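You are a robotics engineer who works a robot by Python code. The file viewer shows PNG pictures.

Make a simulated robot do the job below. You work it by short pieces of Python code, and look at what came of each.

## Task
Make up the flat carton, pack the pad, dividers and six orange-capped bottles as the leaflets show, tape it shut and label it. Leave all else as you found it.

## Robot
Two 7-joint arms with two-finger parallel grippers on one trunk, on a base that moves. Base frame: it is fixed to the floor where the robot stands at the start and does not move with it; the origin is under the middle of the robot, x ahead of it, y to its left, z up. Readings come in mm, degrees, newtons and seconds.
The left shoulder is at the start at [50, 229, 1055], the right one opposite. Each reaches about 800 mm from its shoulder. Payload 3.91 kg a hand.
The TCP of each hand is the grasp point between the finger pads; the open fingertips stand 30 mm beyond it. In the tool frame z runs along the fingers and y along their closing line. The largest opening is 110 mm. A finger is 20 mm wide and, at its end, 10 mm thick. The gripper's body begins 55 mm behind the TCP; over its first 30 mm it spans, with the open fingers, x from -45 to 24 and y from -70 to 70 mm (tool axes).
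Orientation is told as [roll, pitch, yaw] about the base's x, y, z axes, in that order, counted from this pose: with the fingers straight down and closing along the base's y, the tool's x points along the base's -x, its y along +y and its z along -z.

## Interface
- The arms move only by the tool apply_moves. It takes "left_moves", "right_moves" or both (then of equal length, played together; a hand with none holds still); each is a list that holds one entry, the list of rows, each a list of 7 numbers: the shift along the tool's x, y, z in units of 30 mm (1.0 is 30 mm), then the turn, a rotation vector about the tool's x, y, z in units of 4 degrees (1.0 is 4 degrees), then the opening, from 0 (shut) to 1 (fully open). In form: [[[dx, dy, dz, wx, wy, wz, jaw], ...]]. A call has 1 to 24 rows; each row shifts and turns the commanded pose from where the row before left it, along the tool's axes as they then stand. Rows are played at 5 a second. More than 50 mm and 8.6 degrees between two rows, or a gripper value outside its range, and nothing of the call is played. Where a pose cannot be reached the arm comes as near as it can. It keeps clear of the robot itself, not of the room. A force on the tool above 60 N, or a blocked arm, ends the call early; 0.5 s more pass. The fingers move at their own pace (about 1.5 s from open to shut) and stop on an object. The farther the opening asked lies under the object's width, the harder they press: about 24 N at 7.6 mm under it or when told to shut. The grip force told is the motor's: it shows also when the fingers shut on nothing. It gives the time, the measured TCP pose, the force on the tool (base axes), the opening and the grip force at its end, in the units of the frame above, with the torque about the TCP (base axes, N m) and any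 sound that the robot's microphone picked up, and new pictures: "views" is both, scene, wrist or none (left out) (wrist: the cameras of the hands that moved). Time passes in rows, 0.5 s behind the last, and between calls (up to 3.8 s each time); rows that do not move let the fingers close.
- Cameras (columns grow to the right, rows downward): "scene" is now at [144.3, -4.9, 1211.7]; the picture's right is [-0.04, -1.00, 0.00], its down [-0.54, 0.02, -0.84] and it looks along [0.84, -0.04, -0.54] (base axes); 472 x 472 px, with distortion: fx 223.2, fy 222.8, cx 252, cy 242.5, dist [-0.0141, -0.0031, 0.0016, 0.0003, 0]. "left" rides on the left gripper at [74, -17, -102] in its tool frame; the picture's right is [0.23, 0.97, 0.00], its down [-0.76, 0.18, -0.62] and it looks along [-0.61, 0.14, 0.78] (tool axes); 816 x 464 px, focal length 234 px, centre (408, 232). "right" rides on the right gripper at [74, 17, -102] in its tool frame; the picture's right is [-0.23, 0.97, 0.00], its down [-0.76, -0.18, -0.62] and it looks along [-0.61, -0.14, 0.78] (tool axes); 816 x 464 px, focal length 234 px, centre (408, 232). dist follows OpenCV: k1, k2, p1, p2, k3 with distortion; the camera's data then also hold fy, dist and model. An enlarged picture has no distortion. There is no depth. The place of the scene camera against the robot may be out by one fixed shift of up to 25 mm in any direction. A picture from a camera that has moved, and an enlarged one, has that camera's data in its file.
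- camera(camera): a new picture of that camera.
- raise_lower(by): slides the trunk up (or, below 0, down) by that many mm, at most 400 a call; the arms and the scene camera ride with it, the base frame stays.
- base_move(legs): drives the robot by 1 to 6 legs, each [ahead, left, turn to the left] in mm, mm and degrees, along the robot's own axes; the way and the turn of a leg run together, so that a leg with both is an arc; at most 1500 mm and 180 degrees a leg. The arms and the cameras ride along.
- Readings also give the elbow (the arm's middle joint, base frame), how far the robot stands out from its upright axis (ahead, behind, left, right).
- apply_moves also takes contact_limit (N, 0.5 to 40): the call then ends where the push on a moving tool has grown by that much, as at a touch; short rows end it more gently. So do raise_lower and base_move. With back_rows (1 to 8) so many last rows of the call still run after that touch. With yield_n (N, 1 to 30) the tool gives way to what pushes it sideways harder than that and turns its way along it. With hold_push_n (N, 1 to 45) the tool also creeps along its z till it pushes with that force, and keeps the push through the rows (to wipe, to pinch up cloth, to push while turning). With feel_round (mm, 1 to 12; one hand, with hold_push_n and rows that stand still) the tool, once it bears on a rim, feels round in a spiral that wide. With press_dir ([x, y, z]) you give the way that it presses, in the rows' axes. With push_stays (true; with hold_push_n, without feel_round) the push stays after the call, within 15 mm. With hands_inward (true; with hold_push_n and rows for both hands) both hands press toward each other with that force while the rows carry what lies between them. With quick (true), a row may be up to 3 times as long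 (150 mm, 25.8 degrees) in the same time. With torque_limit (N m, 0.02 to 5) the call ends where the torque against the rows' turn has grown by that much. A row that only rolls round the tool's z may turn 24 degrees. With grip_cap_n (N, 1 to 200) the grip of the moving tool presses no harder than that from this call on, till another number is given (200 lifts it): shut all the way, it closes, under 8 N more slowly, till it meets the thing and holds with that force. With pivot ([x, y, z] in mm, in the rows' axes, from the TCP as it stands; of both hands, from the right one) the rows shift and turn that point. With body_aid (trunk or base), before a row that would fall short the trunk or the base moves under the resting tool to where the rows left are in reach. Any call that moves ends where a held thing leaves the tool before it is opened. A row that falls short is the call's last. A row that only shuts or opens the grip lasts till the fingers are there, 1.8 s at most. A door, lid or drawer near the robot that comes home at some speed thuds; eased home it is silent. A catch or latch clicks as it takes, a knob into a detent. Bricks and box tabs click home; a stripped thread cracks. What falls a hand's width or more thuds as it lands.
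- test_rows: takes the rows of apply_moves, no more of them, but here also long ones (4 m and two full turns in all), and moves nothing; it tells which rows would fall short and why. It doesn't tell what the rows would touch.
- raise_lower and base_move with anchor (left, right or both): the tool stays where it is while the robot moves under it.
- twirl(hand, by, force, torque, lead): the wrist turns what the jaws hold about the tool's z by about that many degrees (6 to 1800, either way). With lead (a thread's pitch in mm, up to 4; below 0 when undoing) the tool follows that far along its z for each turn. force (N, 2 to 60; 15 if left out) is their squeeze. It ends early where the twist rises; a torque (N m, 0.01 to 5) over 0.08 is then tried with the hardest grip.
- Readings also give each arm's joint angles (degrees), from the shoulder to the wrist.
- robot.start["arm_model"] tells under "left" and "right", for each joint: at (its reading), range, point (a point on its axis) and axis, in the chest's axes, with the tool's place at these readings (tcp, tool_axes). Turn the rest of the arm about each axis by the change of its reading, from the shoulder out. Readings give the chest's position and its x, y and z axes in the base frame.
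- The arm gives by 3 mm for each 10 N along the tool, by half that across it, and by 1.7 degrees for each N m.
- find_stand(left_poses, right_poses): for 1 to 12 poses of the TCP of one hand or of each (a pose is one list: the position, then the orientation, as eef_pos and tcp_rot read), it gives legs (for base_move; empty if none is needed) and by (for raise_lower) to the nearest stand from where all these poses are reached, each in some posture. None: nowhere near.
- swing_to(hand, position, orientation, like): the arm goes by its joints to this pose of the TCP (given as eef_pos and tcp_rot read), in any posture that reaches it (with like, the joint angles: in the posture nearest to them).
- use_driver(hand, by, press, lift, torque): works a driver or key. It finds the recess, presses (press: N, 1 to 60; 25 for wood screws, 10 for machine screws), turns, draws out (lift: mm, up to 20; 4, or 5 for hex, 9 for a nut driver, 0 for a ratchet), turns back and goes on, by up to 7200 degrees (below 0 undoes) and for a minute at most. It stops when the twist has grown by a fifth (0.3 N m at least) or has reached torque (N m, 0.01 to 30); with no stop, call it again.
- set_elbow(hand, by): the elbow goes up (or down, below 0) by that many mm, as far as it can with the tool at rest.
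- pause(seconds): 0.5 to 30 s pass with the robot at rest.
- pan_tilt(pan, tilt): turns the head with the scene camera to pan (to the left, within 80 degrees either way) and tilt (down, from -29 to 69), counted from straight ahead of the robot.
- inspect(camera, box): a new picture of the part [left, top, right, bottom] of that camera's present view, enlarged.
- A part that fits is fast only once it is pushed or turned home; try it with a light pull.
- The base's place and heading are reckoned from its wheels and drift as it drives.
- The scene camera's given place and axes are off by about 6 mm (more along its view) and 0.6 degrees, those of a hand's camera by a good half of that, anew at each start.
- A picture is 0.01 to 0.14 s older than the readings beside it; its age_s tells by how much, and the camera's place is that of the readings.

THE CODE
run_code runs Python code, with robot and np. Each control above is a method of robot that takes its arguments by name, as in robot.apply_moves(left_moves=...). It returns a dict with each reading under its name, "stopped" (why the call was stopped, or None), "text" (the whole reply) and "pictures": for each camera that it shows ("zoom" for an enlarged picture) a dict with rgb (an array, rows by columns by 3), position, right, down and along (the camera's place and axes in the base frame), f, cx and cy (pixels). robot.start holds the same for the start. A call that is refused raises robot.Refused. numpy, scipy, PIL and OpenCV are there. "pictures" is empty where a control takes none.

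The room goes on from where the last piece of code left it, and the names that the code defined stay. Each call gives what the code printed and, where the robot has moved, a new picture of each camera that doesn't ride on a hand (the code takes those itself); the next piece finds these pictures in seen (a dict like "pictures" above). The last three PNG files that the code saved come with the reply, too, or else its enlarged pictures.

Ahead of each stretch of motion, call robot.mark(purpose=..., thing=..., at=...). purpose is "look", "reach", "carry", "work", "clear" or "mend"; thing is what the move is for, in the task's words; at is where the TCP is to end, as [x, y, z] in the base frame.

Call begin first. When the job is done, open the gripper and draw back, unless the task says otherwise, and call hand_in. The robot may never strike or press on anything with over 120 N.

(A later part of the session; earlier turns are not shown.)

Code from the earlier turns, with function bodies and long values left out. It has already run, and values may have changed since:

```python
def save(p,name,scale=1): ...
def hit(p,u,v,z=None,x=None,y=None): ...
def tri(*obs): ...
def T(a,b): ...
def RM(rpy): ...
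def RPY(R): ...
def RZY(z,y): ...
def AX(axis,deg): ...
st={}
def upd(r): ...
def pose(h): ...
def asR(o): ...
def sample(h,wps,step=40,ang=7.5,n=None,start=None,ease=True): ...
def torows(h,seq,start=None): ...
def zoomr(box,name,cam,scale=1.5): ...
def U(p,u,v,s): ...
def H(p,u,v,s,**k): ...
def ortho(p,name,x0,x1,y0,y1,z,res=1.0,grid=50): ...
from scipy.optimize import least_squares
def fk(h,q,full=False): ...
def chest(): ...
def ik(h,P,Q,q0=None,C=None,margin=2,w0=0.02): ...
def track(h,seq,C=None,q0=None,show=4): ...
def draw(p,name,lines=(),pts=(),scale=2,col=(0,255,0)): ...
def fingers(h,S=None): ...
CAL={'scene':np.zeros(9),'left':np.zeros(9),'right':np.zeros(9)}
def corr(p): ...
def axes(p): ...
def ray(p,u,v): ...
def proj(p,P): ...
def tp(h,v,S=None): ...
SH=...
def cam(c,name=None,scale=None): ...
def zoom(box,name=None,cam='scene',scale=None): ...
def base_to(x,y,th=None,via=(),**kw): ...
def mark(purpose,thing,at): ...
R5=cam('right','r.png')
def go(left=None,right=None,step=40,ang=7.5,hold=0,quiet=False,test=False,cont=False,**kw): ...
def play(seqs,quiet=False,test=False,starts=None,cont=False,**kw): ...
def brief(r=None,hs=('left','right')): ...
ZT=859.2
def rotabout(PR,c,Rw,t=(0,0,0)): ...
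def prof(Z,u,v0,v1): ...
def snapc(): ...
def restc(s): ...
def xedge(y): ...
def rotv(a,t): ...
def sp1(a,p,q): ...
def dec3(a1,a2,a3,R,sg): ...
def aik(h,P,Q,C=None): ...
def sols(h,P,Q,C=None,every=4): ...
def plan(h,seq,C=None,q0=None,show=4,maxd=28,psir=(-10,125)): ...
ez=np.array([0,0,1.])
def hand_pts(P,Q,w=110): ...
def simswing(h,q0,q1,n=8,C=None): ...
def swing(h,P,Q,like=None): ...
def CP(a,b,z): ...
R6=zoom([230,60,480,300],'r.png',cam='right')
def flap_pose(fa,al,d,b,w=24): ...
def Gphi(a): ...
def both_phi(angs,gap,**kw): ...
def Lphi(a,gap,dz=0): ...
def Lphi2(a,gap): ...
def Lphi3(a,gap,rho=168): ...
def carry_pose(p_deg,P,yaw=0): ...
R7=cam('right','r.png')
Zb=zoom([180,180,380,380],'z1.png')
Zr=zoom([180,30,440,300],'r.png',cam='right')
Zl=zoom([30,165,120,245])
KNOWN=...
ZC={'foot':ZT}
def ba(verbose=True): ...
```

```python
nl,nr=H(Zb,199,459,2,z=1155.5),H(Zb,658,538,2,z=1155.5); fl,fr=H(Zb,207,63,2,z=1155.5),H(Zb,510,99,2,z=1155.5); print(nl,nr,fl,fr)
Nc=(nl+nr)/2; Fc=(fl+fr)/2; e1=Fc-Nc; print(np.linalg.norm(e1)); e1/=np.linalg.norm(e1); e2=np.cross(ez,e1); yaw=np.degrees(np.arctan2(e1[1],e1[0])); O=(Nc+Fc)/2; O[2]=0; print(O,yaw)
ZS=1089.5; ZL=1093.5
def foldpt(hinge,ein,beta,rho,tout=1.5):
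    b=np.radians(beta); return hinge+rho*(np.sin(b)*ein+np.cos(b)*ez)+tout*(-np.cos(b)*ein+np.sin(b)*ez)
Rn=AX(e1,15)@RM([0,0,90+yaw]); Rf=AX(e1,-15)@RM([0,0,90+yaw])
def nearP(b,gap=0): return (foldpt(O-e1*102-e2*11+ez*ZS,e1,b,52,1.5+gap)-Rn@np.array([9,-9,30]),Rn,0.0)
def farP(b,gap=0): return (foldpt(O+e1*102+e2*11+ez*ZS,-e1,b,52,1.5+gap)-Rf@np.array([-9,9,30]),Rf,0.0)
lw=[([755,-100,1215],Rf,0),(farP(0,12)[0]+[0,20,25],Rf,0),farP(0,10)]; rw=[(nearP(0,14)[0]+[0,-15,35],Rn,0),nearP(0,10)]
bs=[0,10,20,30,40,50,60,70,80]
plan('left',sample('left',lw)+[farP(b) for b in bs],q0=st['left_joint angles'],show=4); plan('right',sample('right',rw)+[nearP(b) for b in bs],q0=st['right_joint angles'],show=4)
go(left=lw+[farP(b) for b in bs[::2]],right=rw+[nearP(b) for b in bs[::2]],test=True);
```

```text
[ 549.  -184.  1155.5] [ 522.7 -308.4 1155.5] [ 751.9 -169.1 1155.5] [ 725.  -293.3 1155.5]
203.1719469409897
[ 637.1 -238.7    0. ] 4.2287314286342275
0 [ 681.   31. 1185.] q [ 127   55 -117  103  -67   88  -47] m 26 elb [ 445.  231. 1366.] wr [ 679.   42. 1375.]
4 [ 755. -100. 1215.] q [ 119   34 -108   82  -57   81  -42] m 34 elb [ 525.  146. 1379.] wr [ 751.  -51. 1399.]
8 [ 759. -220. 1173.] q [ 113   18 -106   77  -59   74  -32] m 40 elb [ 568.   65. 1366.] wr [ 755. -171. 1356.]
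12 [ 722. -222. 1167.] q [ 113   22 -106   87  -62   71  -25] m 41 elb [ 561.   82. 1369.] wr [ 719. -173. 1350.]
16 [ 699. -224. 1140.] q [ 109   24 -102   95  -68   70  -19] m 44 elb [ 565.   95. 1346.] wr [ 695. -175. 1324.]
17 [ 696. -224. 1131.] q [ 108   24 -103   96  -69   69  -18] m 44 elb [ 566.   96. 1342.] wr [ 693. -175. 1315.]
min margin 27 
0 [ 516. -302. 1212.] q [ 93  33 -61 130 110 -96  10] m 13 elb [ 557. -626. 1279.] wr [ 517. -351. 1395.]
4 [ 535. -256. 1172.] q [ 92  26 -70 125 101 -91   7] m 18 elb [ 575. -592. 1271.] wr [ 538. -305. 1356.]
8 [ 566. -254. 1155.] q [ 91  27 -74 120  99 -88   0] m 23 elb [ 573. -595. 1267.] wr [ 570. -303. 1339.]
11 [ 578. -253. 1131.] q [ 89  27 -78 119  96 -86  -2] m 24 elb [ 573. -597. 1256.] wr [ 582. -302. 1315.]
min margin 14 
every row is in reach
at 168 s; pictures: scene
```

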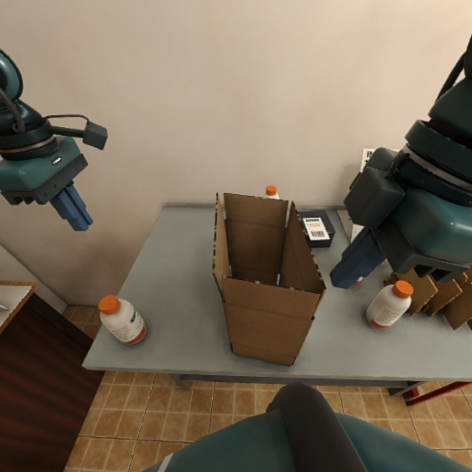

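```python
mark('reach','short bottom flaps',nearP(0,10)[0])
go(left=lw,right=rw,step=32)
mark('work','short bottom flaps',nearP(80)[0])
bs=[(0,4),(3,0),(9,0),(16,0),(24,0),(32,0),(40,0),(40,0),(40,0)]
r=play({'left':[farP(*b) for b in bs],'right':[nearP(*b) for b in bs]},cont=True)
S9=cam('scene','s.png'); R7=cam('right','r.png'); L7=cam('left','l.png')
```

```text
left p [756.4, -221.0, 1172.2] rot [-0.1, 14.8, 93.9] F [-0.3, 0.1, 0.1] M [0.0, 0.04, 0.0] w 0.2 g 19.0 elb [576, 70, 1338] q [106, 19, -97, 77, -68, 79, -29]
right p [517.5, -257.4, 1173.8] rot [0.4, -14.6, 94.0] F [-0.1, -0.5, 0.0] M [0.0, 0.04, -0.01] w 0.0 g 16.9 elb [575, -586, 1272] q [92, 26, -70, 128, 102, -91, 10]
left p [715.5, -222.6, 1163.4] rot [-0.5, 14.8, 93.9] F [4.5, 0.4, 1.2] M [0.04, -0.09, -0.01] w 0.2 g 18.7 elb [571, 88, 1340] q [107, 23, -97, 90, -70, 76, -21]
right p [558.6, -254.3, 1162.0] rot [0.7, -14.5, 94.1] F [-3.2, -0.9, 2.2] M [0.0, 0.11, 0.0] w 0.0 g 16.7 elb [574, -592, 1264] q [89, 26, -72, 121, 99, -91, 2]
at 173 s; pictures: scene, s.png, r.png, l.png
```

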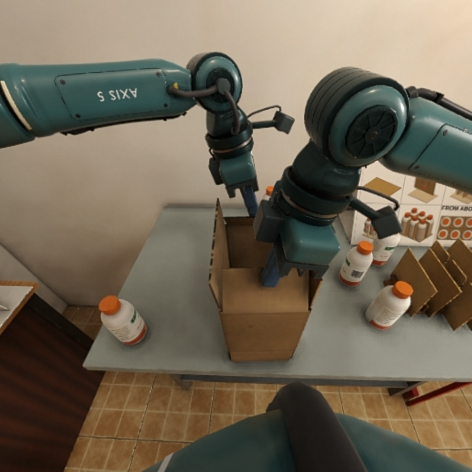

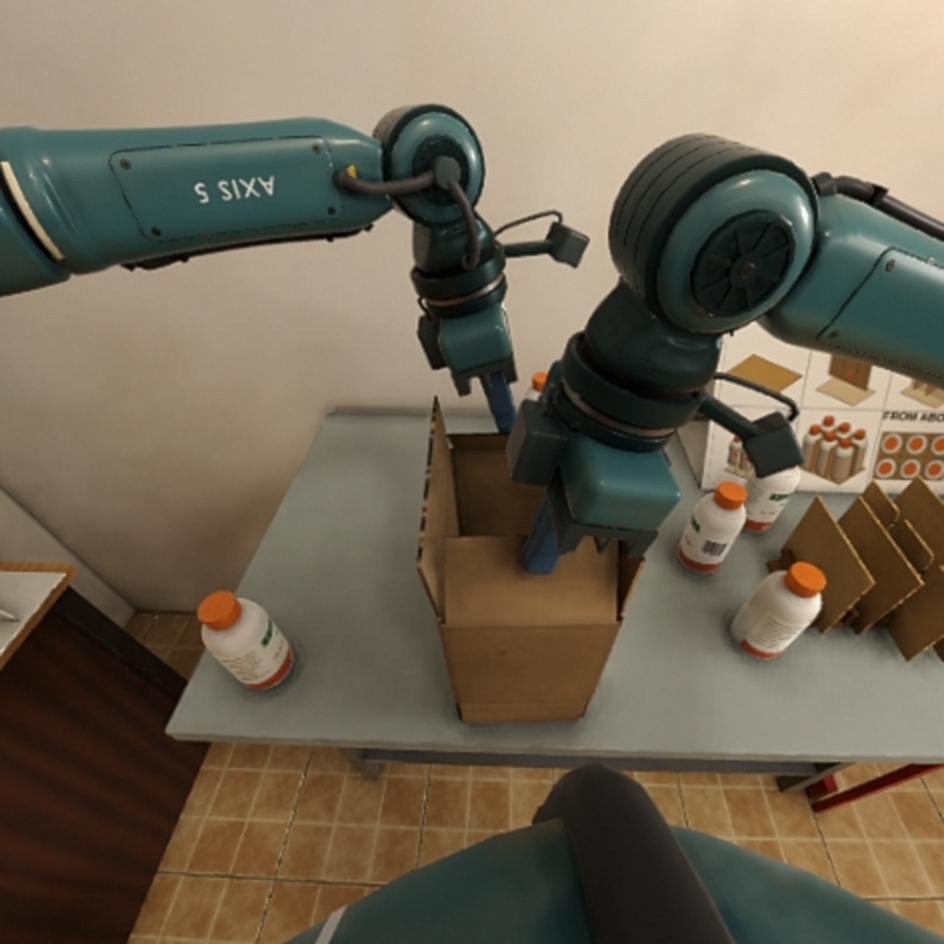

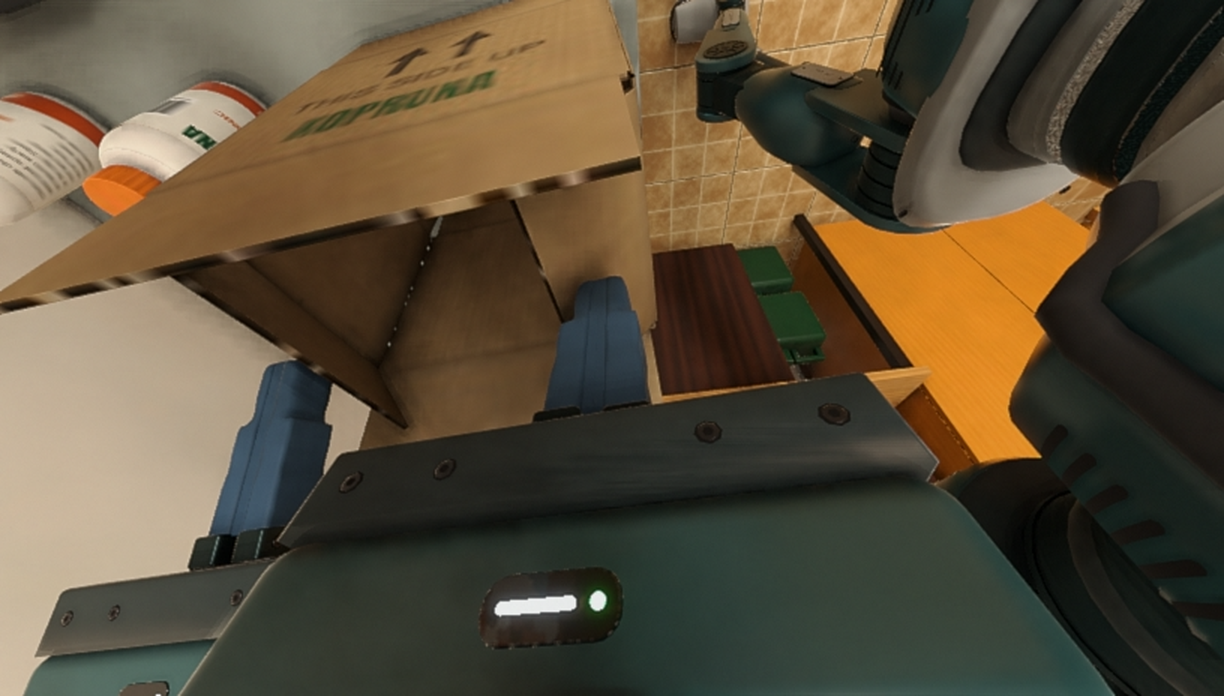

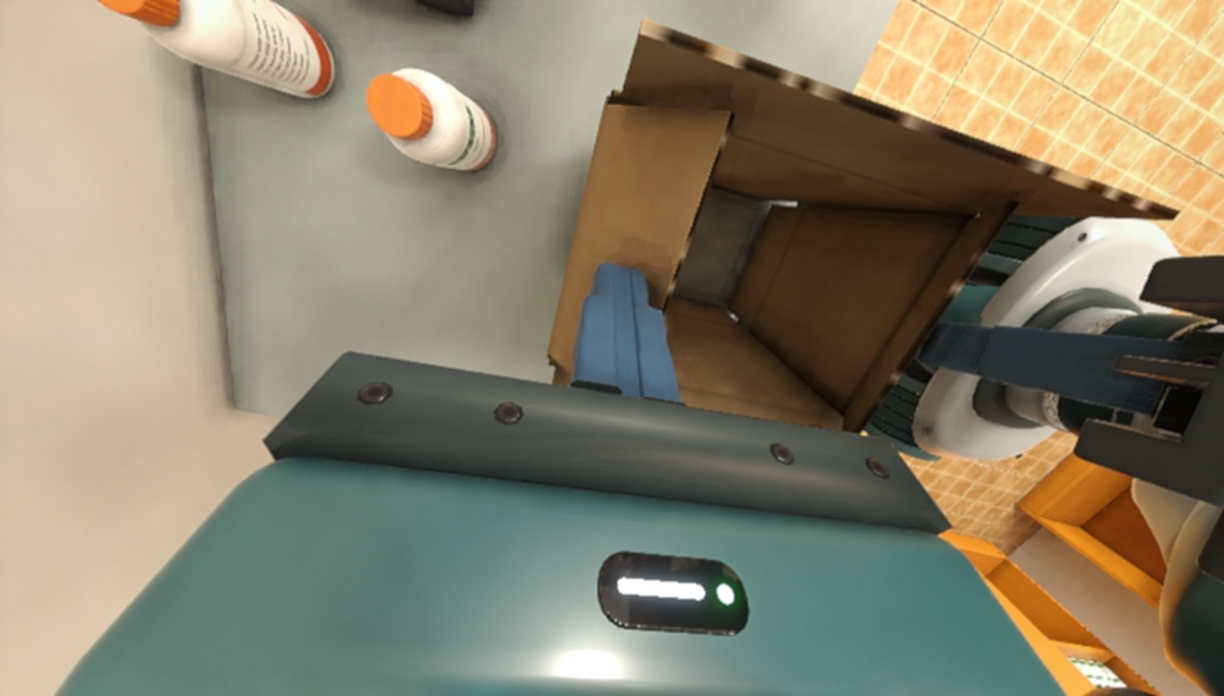

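```python
bs=[(48,0),(56,0),(64,0),(72,0),(80,0),(80,0),(80,0),(80,0),(80,0)]
r=play({'left':[farP(*b) for b in bs],'right':[nearP(*b) for b in bs]},cont=True,contact_limit=12)
r=upd(robot.pause(seconds=2)); brief(r)
S9=cam('scene','s.png'); L7=cam('left','l.png')
```

```text
left p [694.8, -224.4, 1131.8] rot [-0.1, 14.8, 94.1] F [1.7, 0.3, 2.6] M [0.04, -0.01, -0.01] w 0.2 g 19.2 elb [568, 98, 1332] q [106, 24, -100, 96, -71, 71, -18]
right p [577.1, -253.6, 1131.8] rot [0.4, -14.6, 94.1] F [-0.5, 0.3, 2.1] M [0.0, -0.01, 0.01] w 0.0 g 16.4 elb [572, -593, 1242] q [86, 27, -74, 119, 95, -89, -2]
left p [694.8, -224.4, 1131.7] rot [-0.1, 14.8, 94.1] F [2.6, 0.7, 3.0] M [0.02, -0.04, -0.01] w 0.2 g 19.1 elb [568, 98, 1332] q [106, 24, -100, 96, -71, 71, -18]
right p [577.1, -253.6, 1131.8] rot [0.4, -14.6, 94.2] F [-0.8, -0.5, 2.7] M [0.04, 0.01, 0.05] w 0.0 g 16.7 elb [572, -593, 1242] q [86, 27, -74, 119, 95, -89, -2]
at 177 s; pictures: scene, s.png, l.png
```

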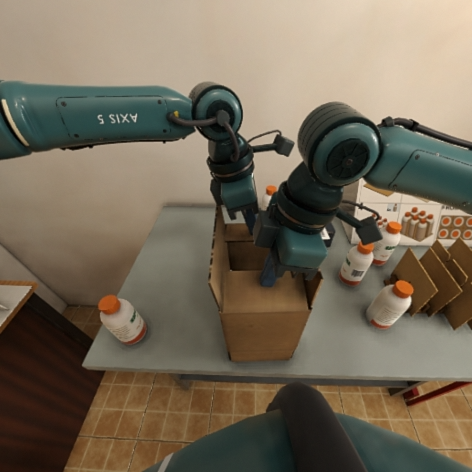

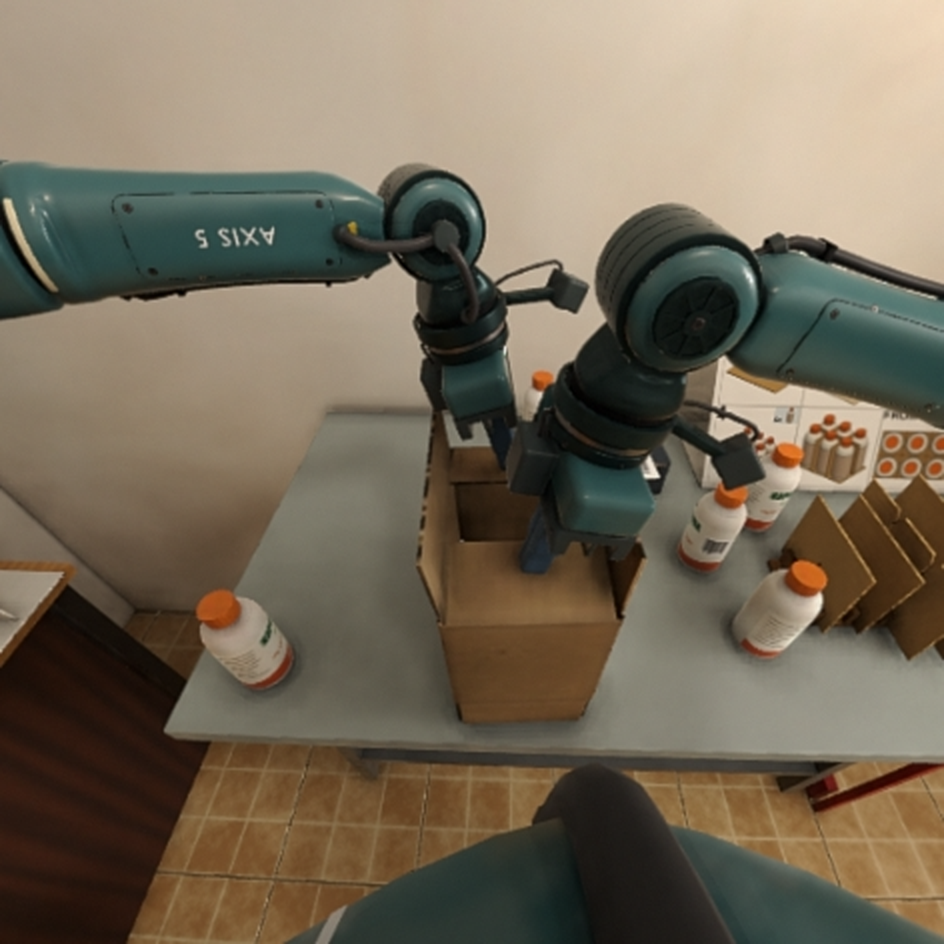

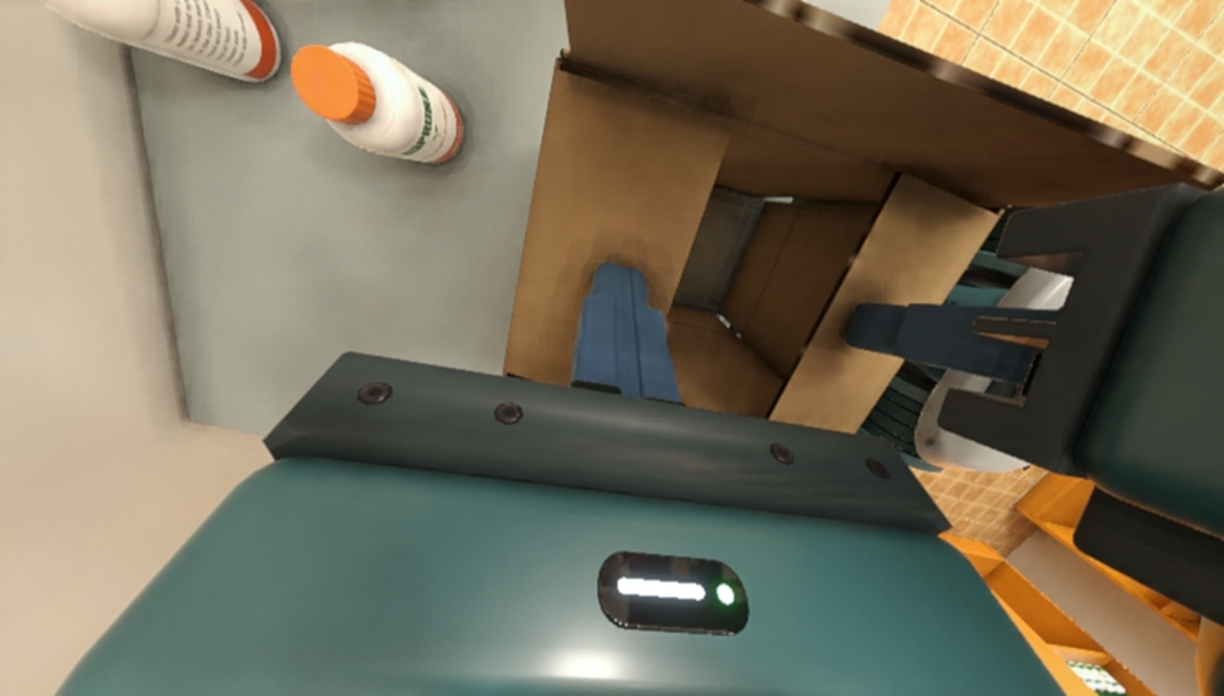

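```python
bs=[(68,0),(55,0),(42,2)]
Rv=RM([0,0,90+yaw])
sl=[farP(*b) for b in bs]; sr=[nearP(*b) for b in bs]
mark('reach','short bottom flaps',O+ez*1185)
sl+=sample('left',[(sl[-1][0]+[0,5,28],Rf,0.0),(sl[-1][0]+[-10,10,38],Rf,0.3),(O+ez*1195,Rv,1.0)],start=sl[-1][:2],n=11,step=30)
Rr2=AX(e1,35)@RM([0,0,90+yaw])
sr+=sample('right',[(sr[-1][0]+[0,-8,34],Rn,0.0),(O-e2*150+ez*1200-e1*30,AX(e1,28)@Rv,0.4),(O-e2*175+ez*1185,Rr2,0.6)],start=sr[-1][:2],n=11,step=40)
print(len(sl),len(sr))
r=play({'left':sl,'right':sr},cont=True)
S9=cam('scene','s.png'); L7=cam('left','l.png'); R7=cam('right','r.png')
```

```text
14 14
left p [636.5, -239.4, 1193.6] rot [0.2, -0.1, 94.1] F [-1.2, 0.7, -0.5] M [-0.01, 0.0, -0.01] w 110.1 g 0.1 elb [560, 49, 1390] q [117, 16, -98, 97, -64, 87, -7]
right p [651.1, -413.7, 1186.0] rot [0.6, -34.9, 93.8] F [0.1, 0.7, 0.3] M [0.02, 0.01, -0.01] w 66.0 g 0.1 elb [468, -722, 1223] q [76, 57, -56, 110, 113, -87, -39]
at 180 s; pictures: scene, s.png, l.png, r.png
```

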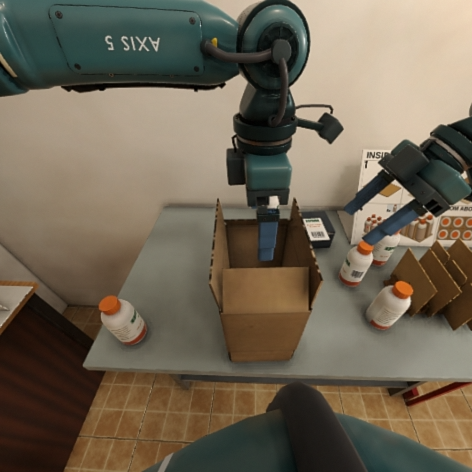

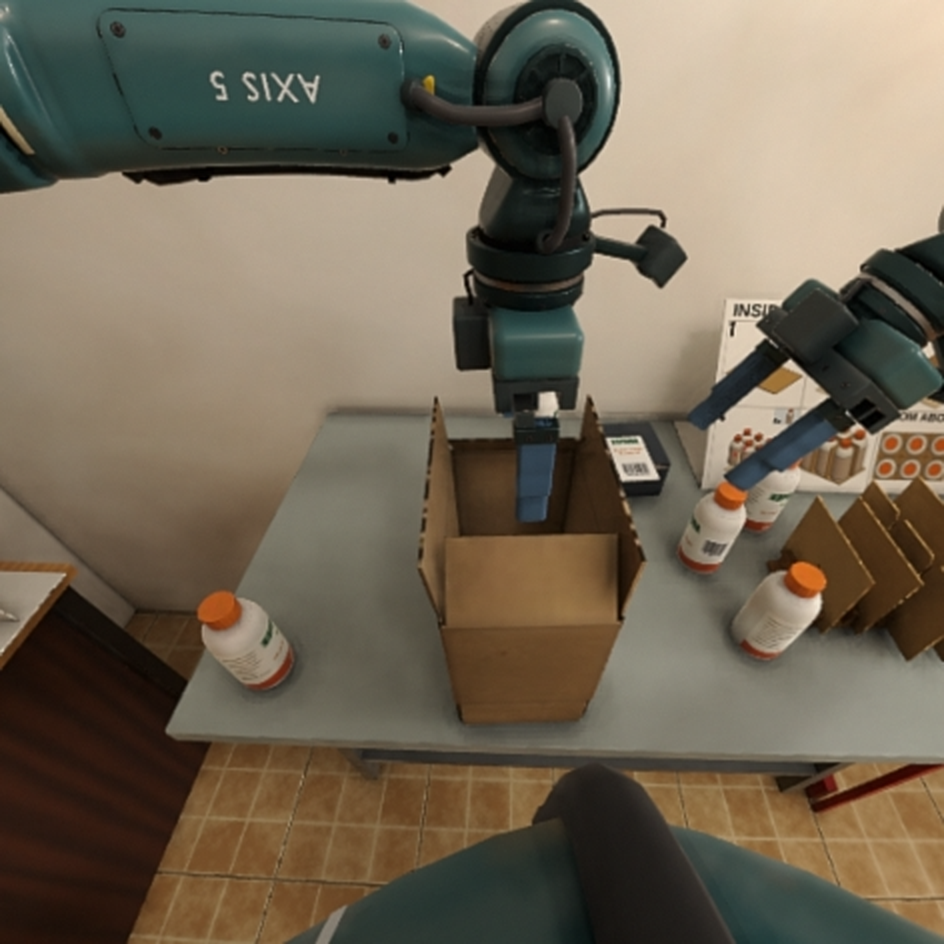

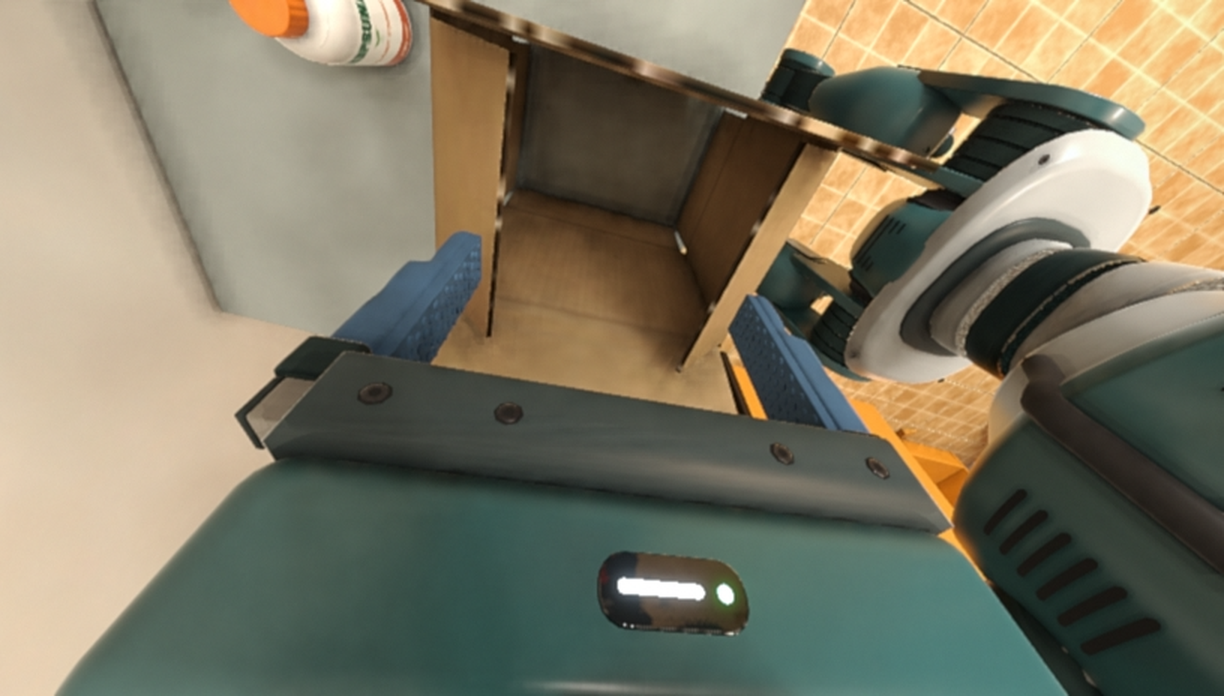

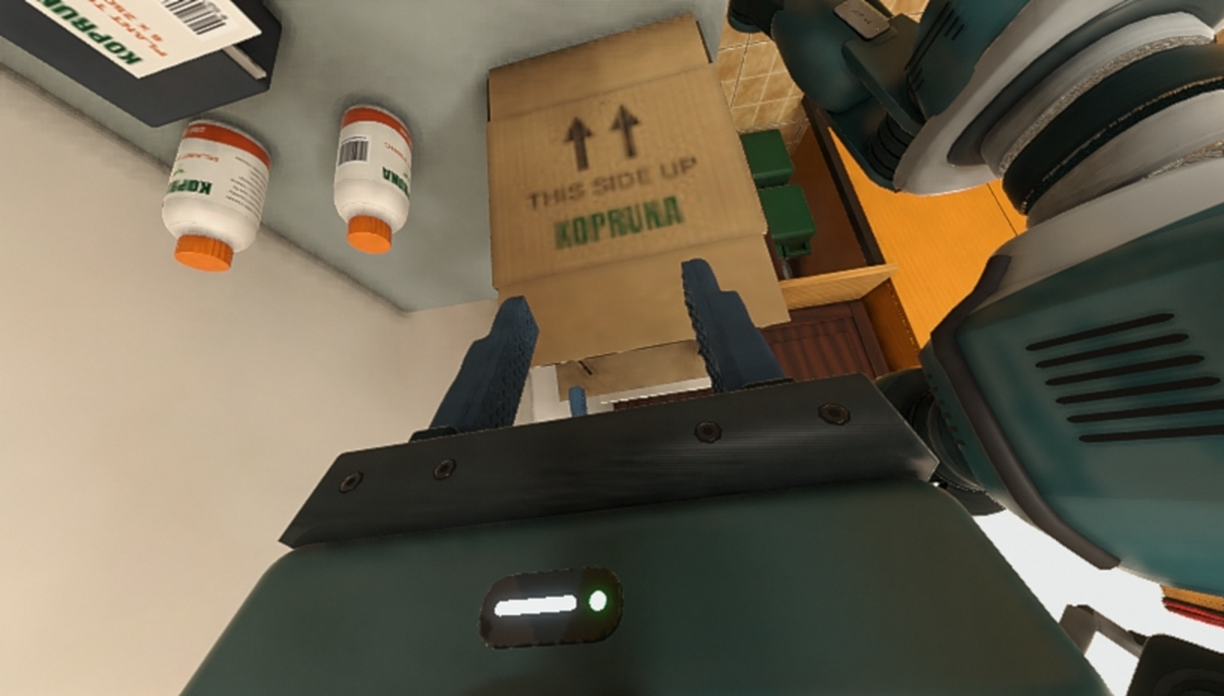

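```python
Zb=zoom([190,190,350,370],'z1.png')
a=tri(U(S9,447,538,2),U(L7,682,371,1.5)); b=tri(U(S9,452,439,2),U(L7,489,336,1.5)); print(a,b,(a[0]-O)@e1,(b[0]-O)@e1)
print('R long tips',tri(U(S9,645,560,2),U(R7,790,321,1.5)),'crease',tri(U(S9,624,617,2),U(R7,765,233,1.5)))
```

```text
(array([ 575.6, -183.1, 1140.4]), [1.9, 1.9]) (array([ 688.3, -177.4, 1141.5]), [1.3, 1.3]) -57.2791115059147 55.58219763178548
R long tips (array([ 542.3, -314.3, 1161.1]), [0.1, 0.1]) crease (array([ 538.7, -312. , 1094.7]), [1.1, 1.1])
at 180 s; pictures: z1.png
```

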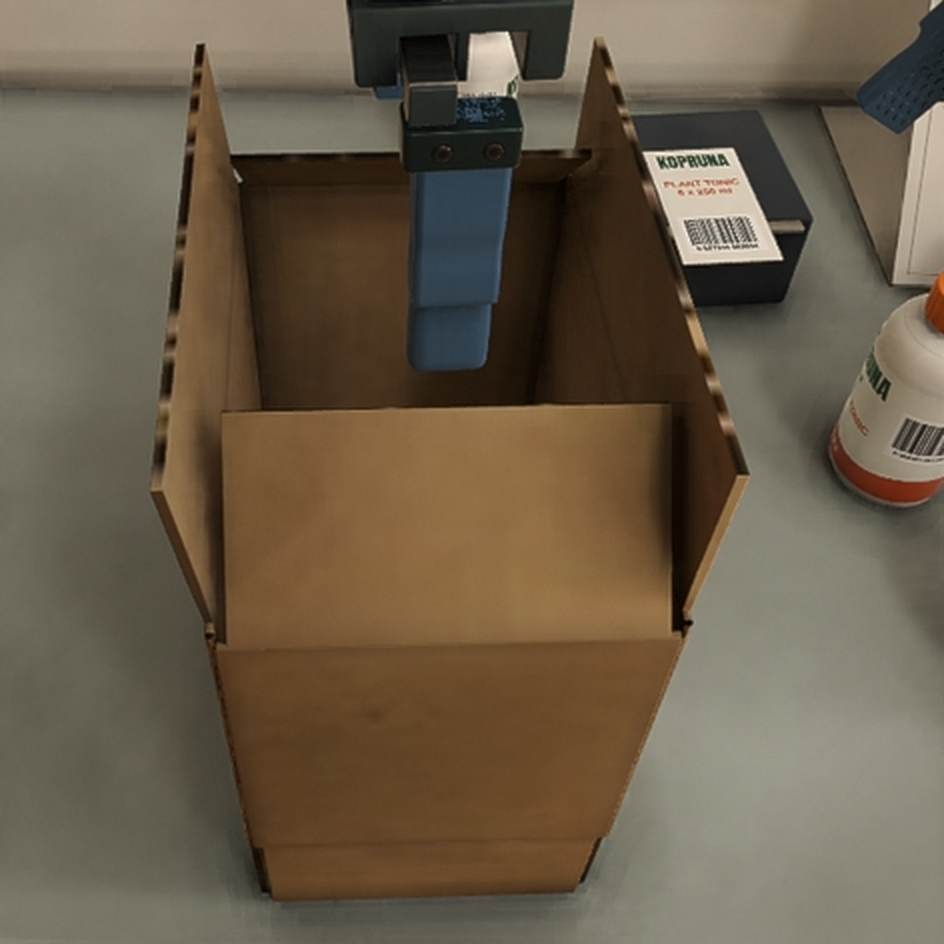

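```python
Rv2=AX(e1,-5)@Rv; Oc=O-e1*0.8
def overfold(b):
    br=np.radians(b)
    if b<=90: half=min(55,101-63*np.sin(br)); z=ZS+1.5+63*np.cos(br)
    else: half=91-53*np.sin(br); z=ZS+1.5+53*np.cos(br)
    return (Oc+ez*z-Rv2[:,2]*30,Rv2,float(np.clip(half/55,0,1)))
mark('work','short bottom flaps',overfold(132)[0])
go(left=[(overfold(36)[0],Rv2,1.0)],step=12,quiet=True)
r=play({'left':[overfold(b) for b in (42,48,54,61,68,75,82,90,98,106,113,120,126,131,135)]},cont=True,contact_limit=16)
S9=cam('scene','s.png'); L7=cam('left','l.png')
```

```text
left p [636.5, -234.9, 1088.4] rot [-0.3, 4.9, 94.1] F [0.7, 1.3, 7.1] M [0.04, 0.0, 0.02] w 106.5 g 0.3 elb [576, 70, 1342] q [107, 19, -105, 105, -77, 72, -4]
at 185 s; pictures: scene, s.png, l.png
```

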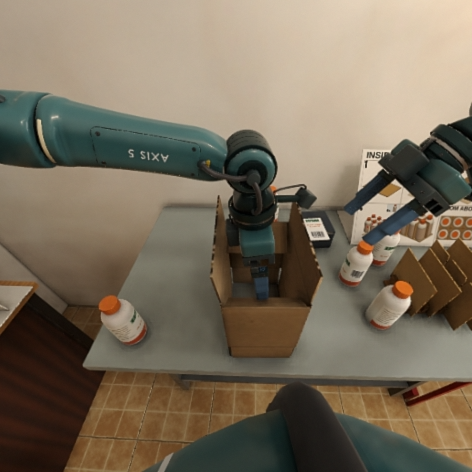

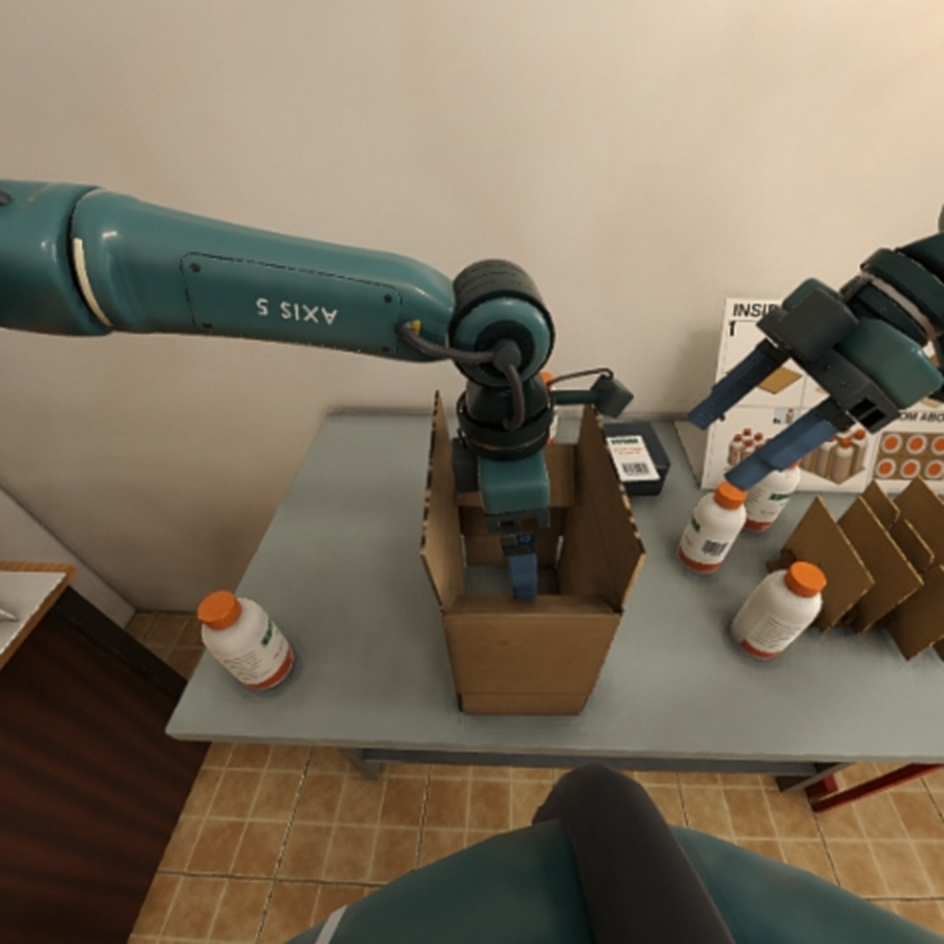

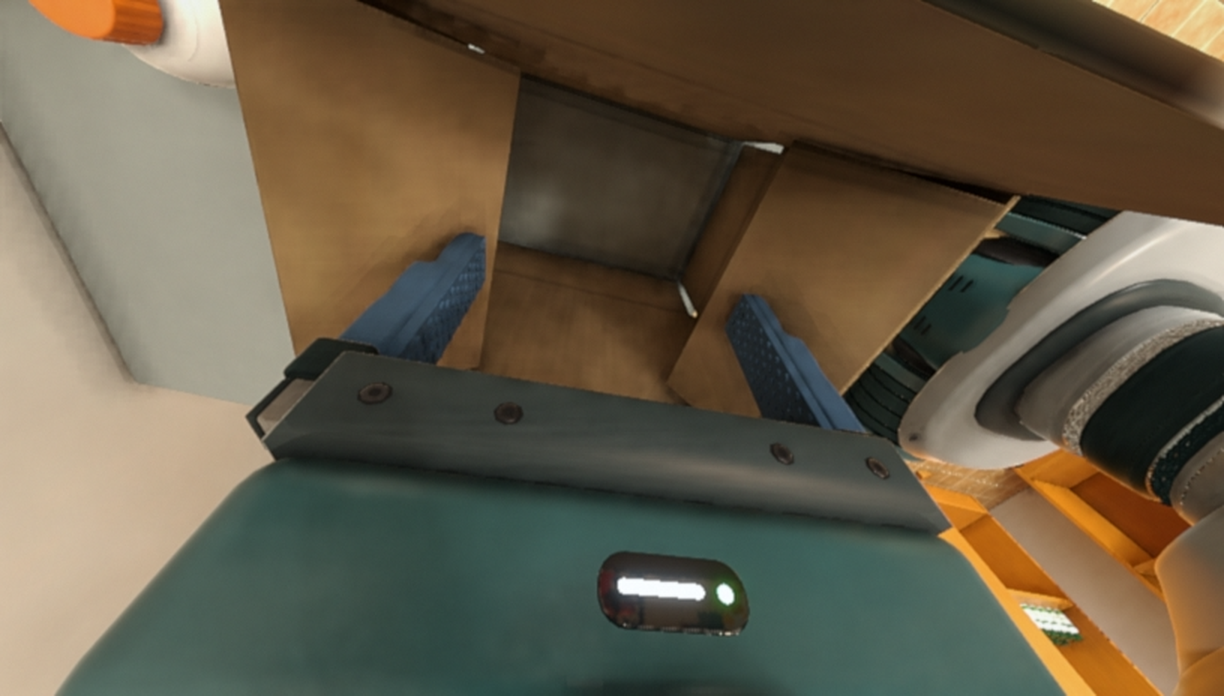

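```python
mark('reach','long bottom flaps',O+e2*100+ez*1175)
sl=[overfold(b) for b in (124,110,95,80,68)]
Rl2=AX(e1,-35)@Rv
sl+=sample('left',[(O+ez*1195,Rv2,0.65),(O+e2*90+ez*1205,AX(e1,-25)@Rv,0.6),(O+e2*135+ez*1185,Rl2,0.6)],start=sl[-1][:2],step=35)
r=play({'left':sl},cont=True)
S9=cam('scene','s.png'); Zb=zoom([190,190,350,370],'z1.png'); R7=cam('right','r.png')
```

```text
left p [626.6, -101.3, 1185.6] rot [-0.1, 35.2, 94.3] F [-1.0, 0.0, -0.6] M [0.0, 0.0, 0.03] w 65.9 g 0.0 elb [447, 248, 1299] q [104, 62, -89, 119, -61, 66, -30]
at 188 s; pictures: scene, s.png, z1.png, r.png
```

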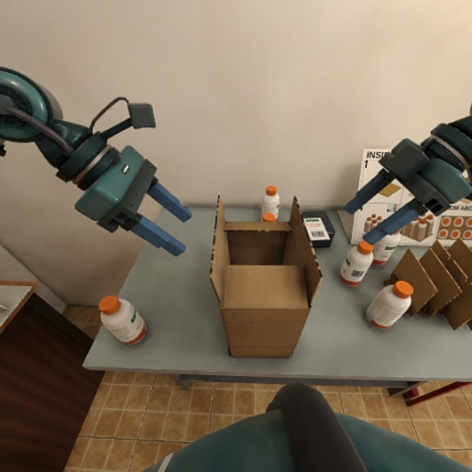

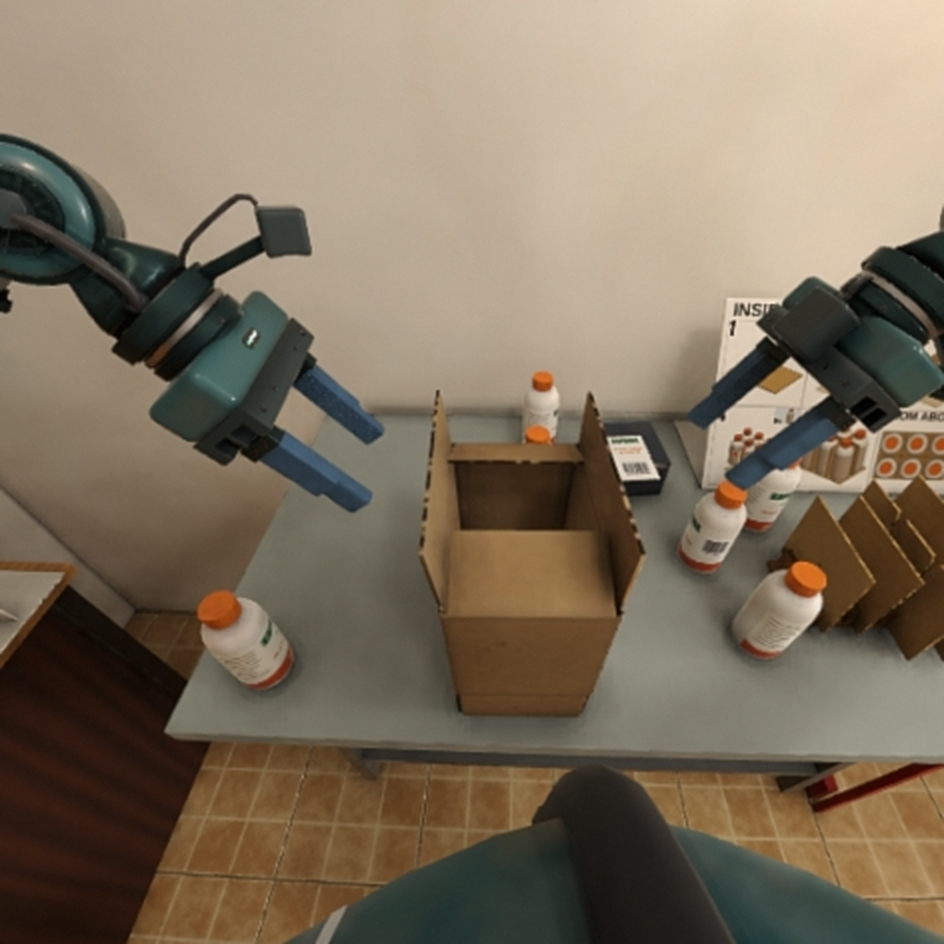

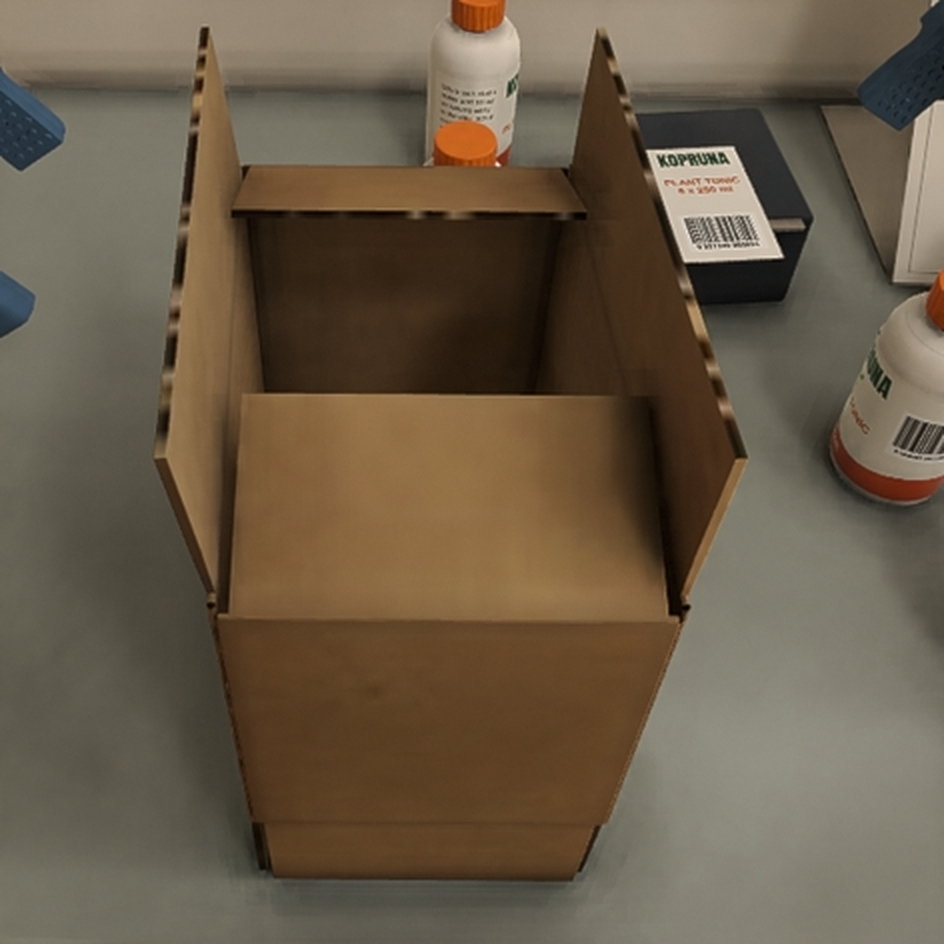

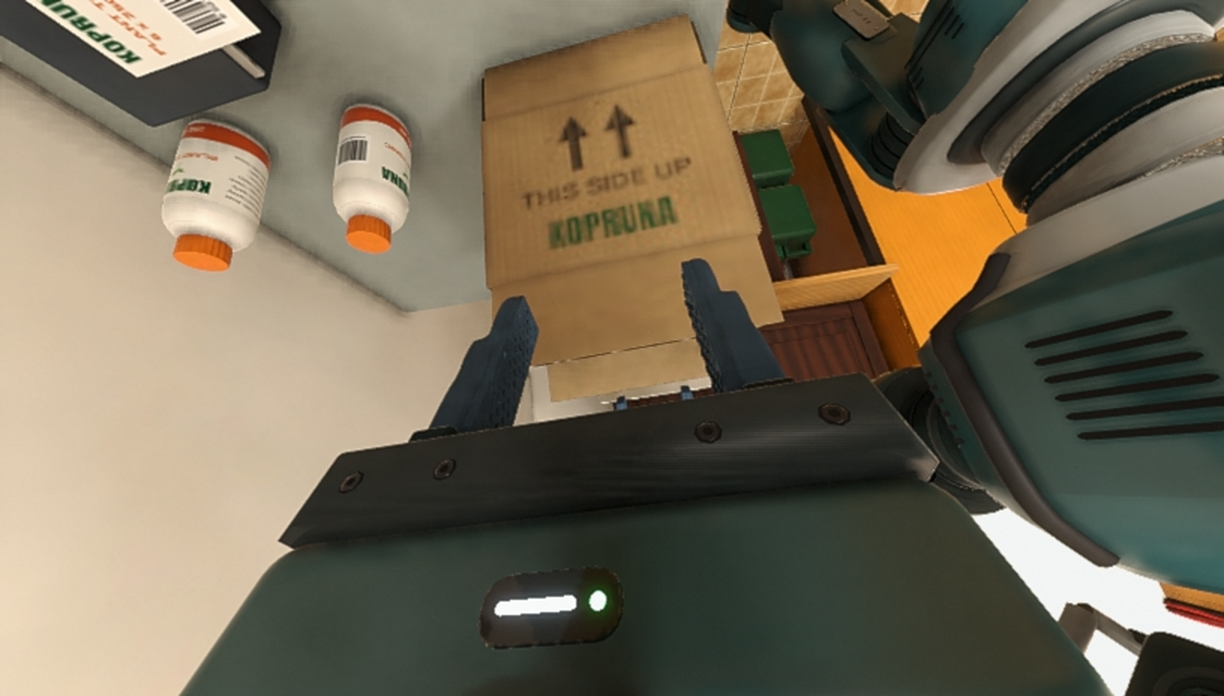

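```python
ln,lf,rn,rf=H(Zb,158,458,2,z=1160.5),H(Zb,204,27,2,z=1160.5),H(Zb,742,459,2,z=1160.5),H(Zb,602,29,2,z=1160.5); print(ln,lf,rn,rf)
cl,cr=H(Zb,218,618,2,z=ZS),H(Zb,678,622,2,z=ZS); print(cl,cr)
v=(lf-ln)+(rf-rn); yaw=np.degrees(np.arctan2(v[1],v[0])); w=cl-cr; print('long',yaw,'short',np.degrees(np.arctan2(w[1],w[0]))-90)
fl,fr=H(Zb,247,168,2,z=ZS+2),H(Zb,566,169,2,z=ZS+2); print(fl,fr)
for b in(60,65,70,75,80):
    z=ZS+66*np.cos(np.radians(b))+1.5
    print(b,'near',round(H(Zb,445,394,2,z=z)[0]-(cl+cr)[0]/2,1),'far',round((fl+fr)[0]/2-H(Zb,410,211,2,z=z)[0],1),'expect',round(66*np.sin(np.radians(b))+1.5,1))
```

```text
[ 545.8 -168.7 1160.5] [ 738.  -160.9 1160.5] [ 544.8 -314.3 1160.5] [ 736.1 -306.3 1160.5]
[ 540.6 -177.2 1089.5] [ 538.7 -310.2 1089.5]
long 2.3506682715056355 short -0.8256743161259408
[ 740.4 -171.  1091.5] [ 739.1 -301.5 1091.5]
60 near 55.8 far 61.9 expect 58.7
65 near 59.9 far 56.3 expect 61.3
70 near 64.2 far 50.4 expect 63.5
75 near 68.6 far 44.3 expect 65.3
80 near 73.2 far 38.1 expect 66.5
at 188 s; pictures: none, as the robot has not moved
```

```python
O=(cl+cr+fl+fr)/4; O[2]=0; e1=np.array([np.cos(np.radians(yaw)),np.sin(np.radians(yaw)),0]); e2=np.cross(ez,e1); print(O)
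Rv=RM([0,0,90+yaw]); Rl2=AX(e1,-35)@Rv; Rr2=AX(e1,35)@Rv
def longP(side,b,gap=0,rho=56,R=None,jaw=0.6,along=0,zl=None,Oc=None):
    # side +1 left, -1 right
    R=R if R is not None else (Rl2 if side>0 else Rr2); ein=-side*e2; Oc=O if Oc is None else Oc; zl=ZL if zl is None else zl
    C=foldpt(Oc+e1*along+side*e2*68+ez*zl,ein,b,rho,1.5+gap); br=np.radians(b); n=-np.cos(br)*ein+np.sin(br)*ez
    xin=R[:,0]*np.sign(R[:,0]@ein)
    tip=C-xin*9.5; low=min((tip+xin*9.5-C)@n,(tip-xin*9.5-C)@n)
    return (tip-n*low-R[:,2]*30,R,jaw)
go(left=[longP(1,-6,8)],right=[longP(-1,-6,8)],step=30,quiet=True)
mark('work','long bottom flaps',longP(-1,88)[0])
bs=[(-6,2),(-2,0),(3,0),(8,0),(13,0),(18,0),(23,0),(28,0),(33,0),(33,0),(33,0)]
r=play({'left':[longP(1,*b) for b in bs],'right':[longP(-1,*b) for b in bs]},cont=True,contact_limit=15)
S9=cam('scene','s.png'); Zb=zoom([190,190,350,370],'z1.png')
```

```text
[ 639.7 -240.     0. ]
STOPPED: stopped in row 6 (left hand): the force on the tool changed by as much as was asked; the commanded pose now li
left p [636.7, -152.4, 1168.7] rot [0.0, 34.5, 92.4] F [-0.1, 4.2, 1.0] M [0.05, -0.02, -0.01] w 65.9 g 0.1 elb [491, 219, 1303] q [103, 52, -92, 117, -65, 62, -26]
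right p [644.6, -330.7, 1170.0] rot [-0.2, -34.4, 92.5] F [0.0, -3.7, 0.6] M [-0.06, -0.01, 0.01] w 66.0 g 0.0 elb [512, -678, 1217] q [77, 46, -61, 113, 104, -80, -26]
at 191 s; pictures: scene, s.png, z1.png
```

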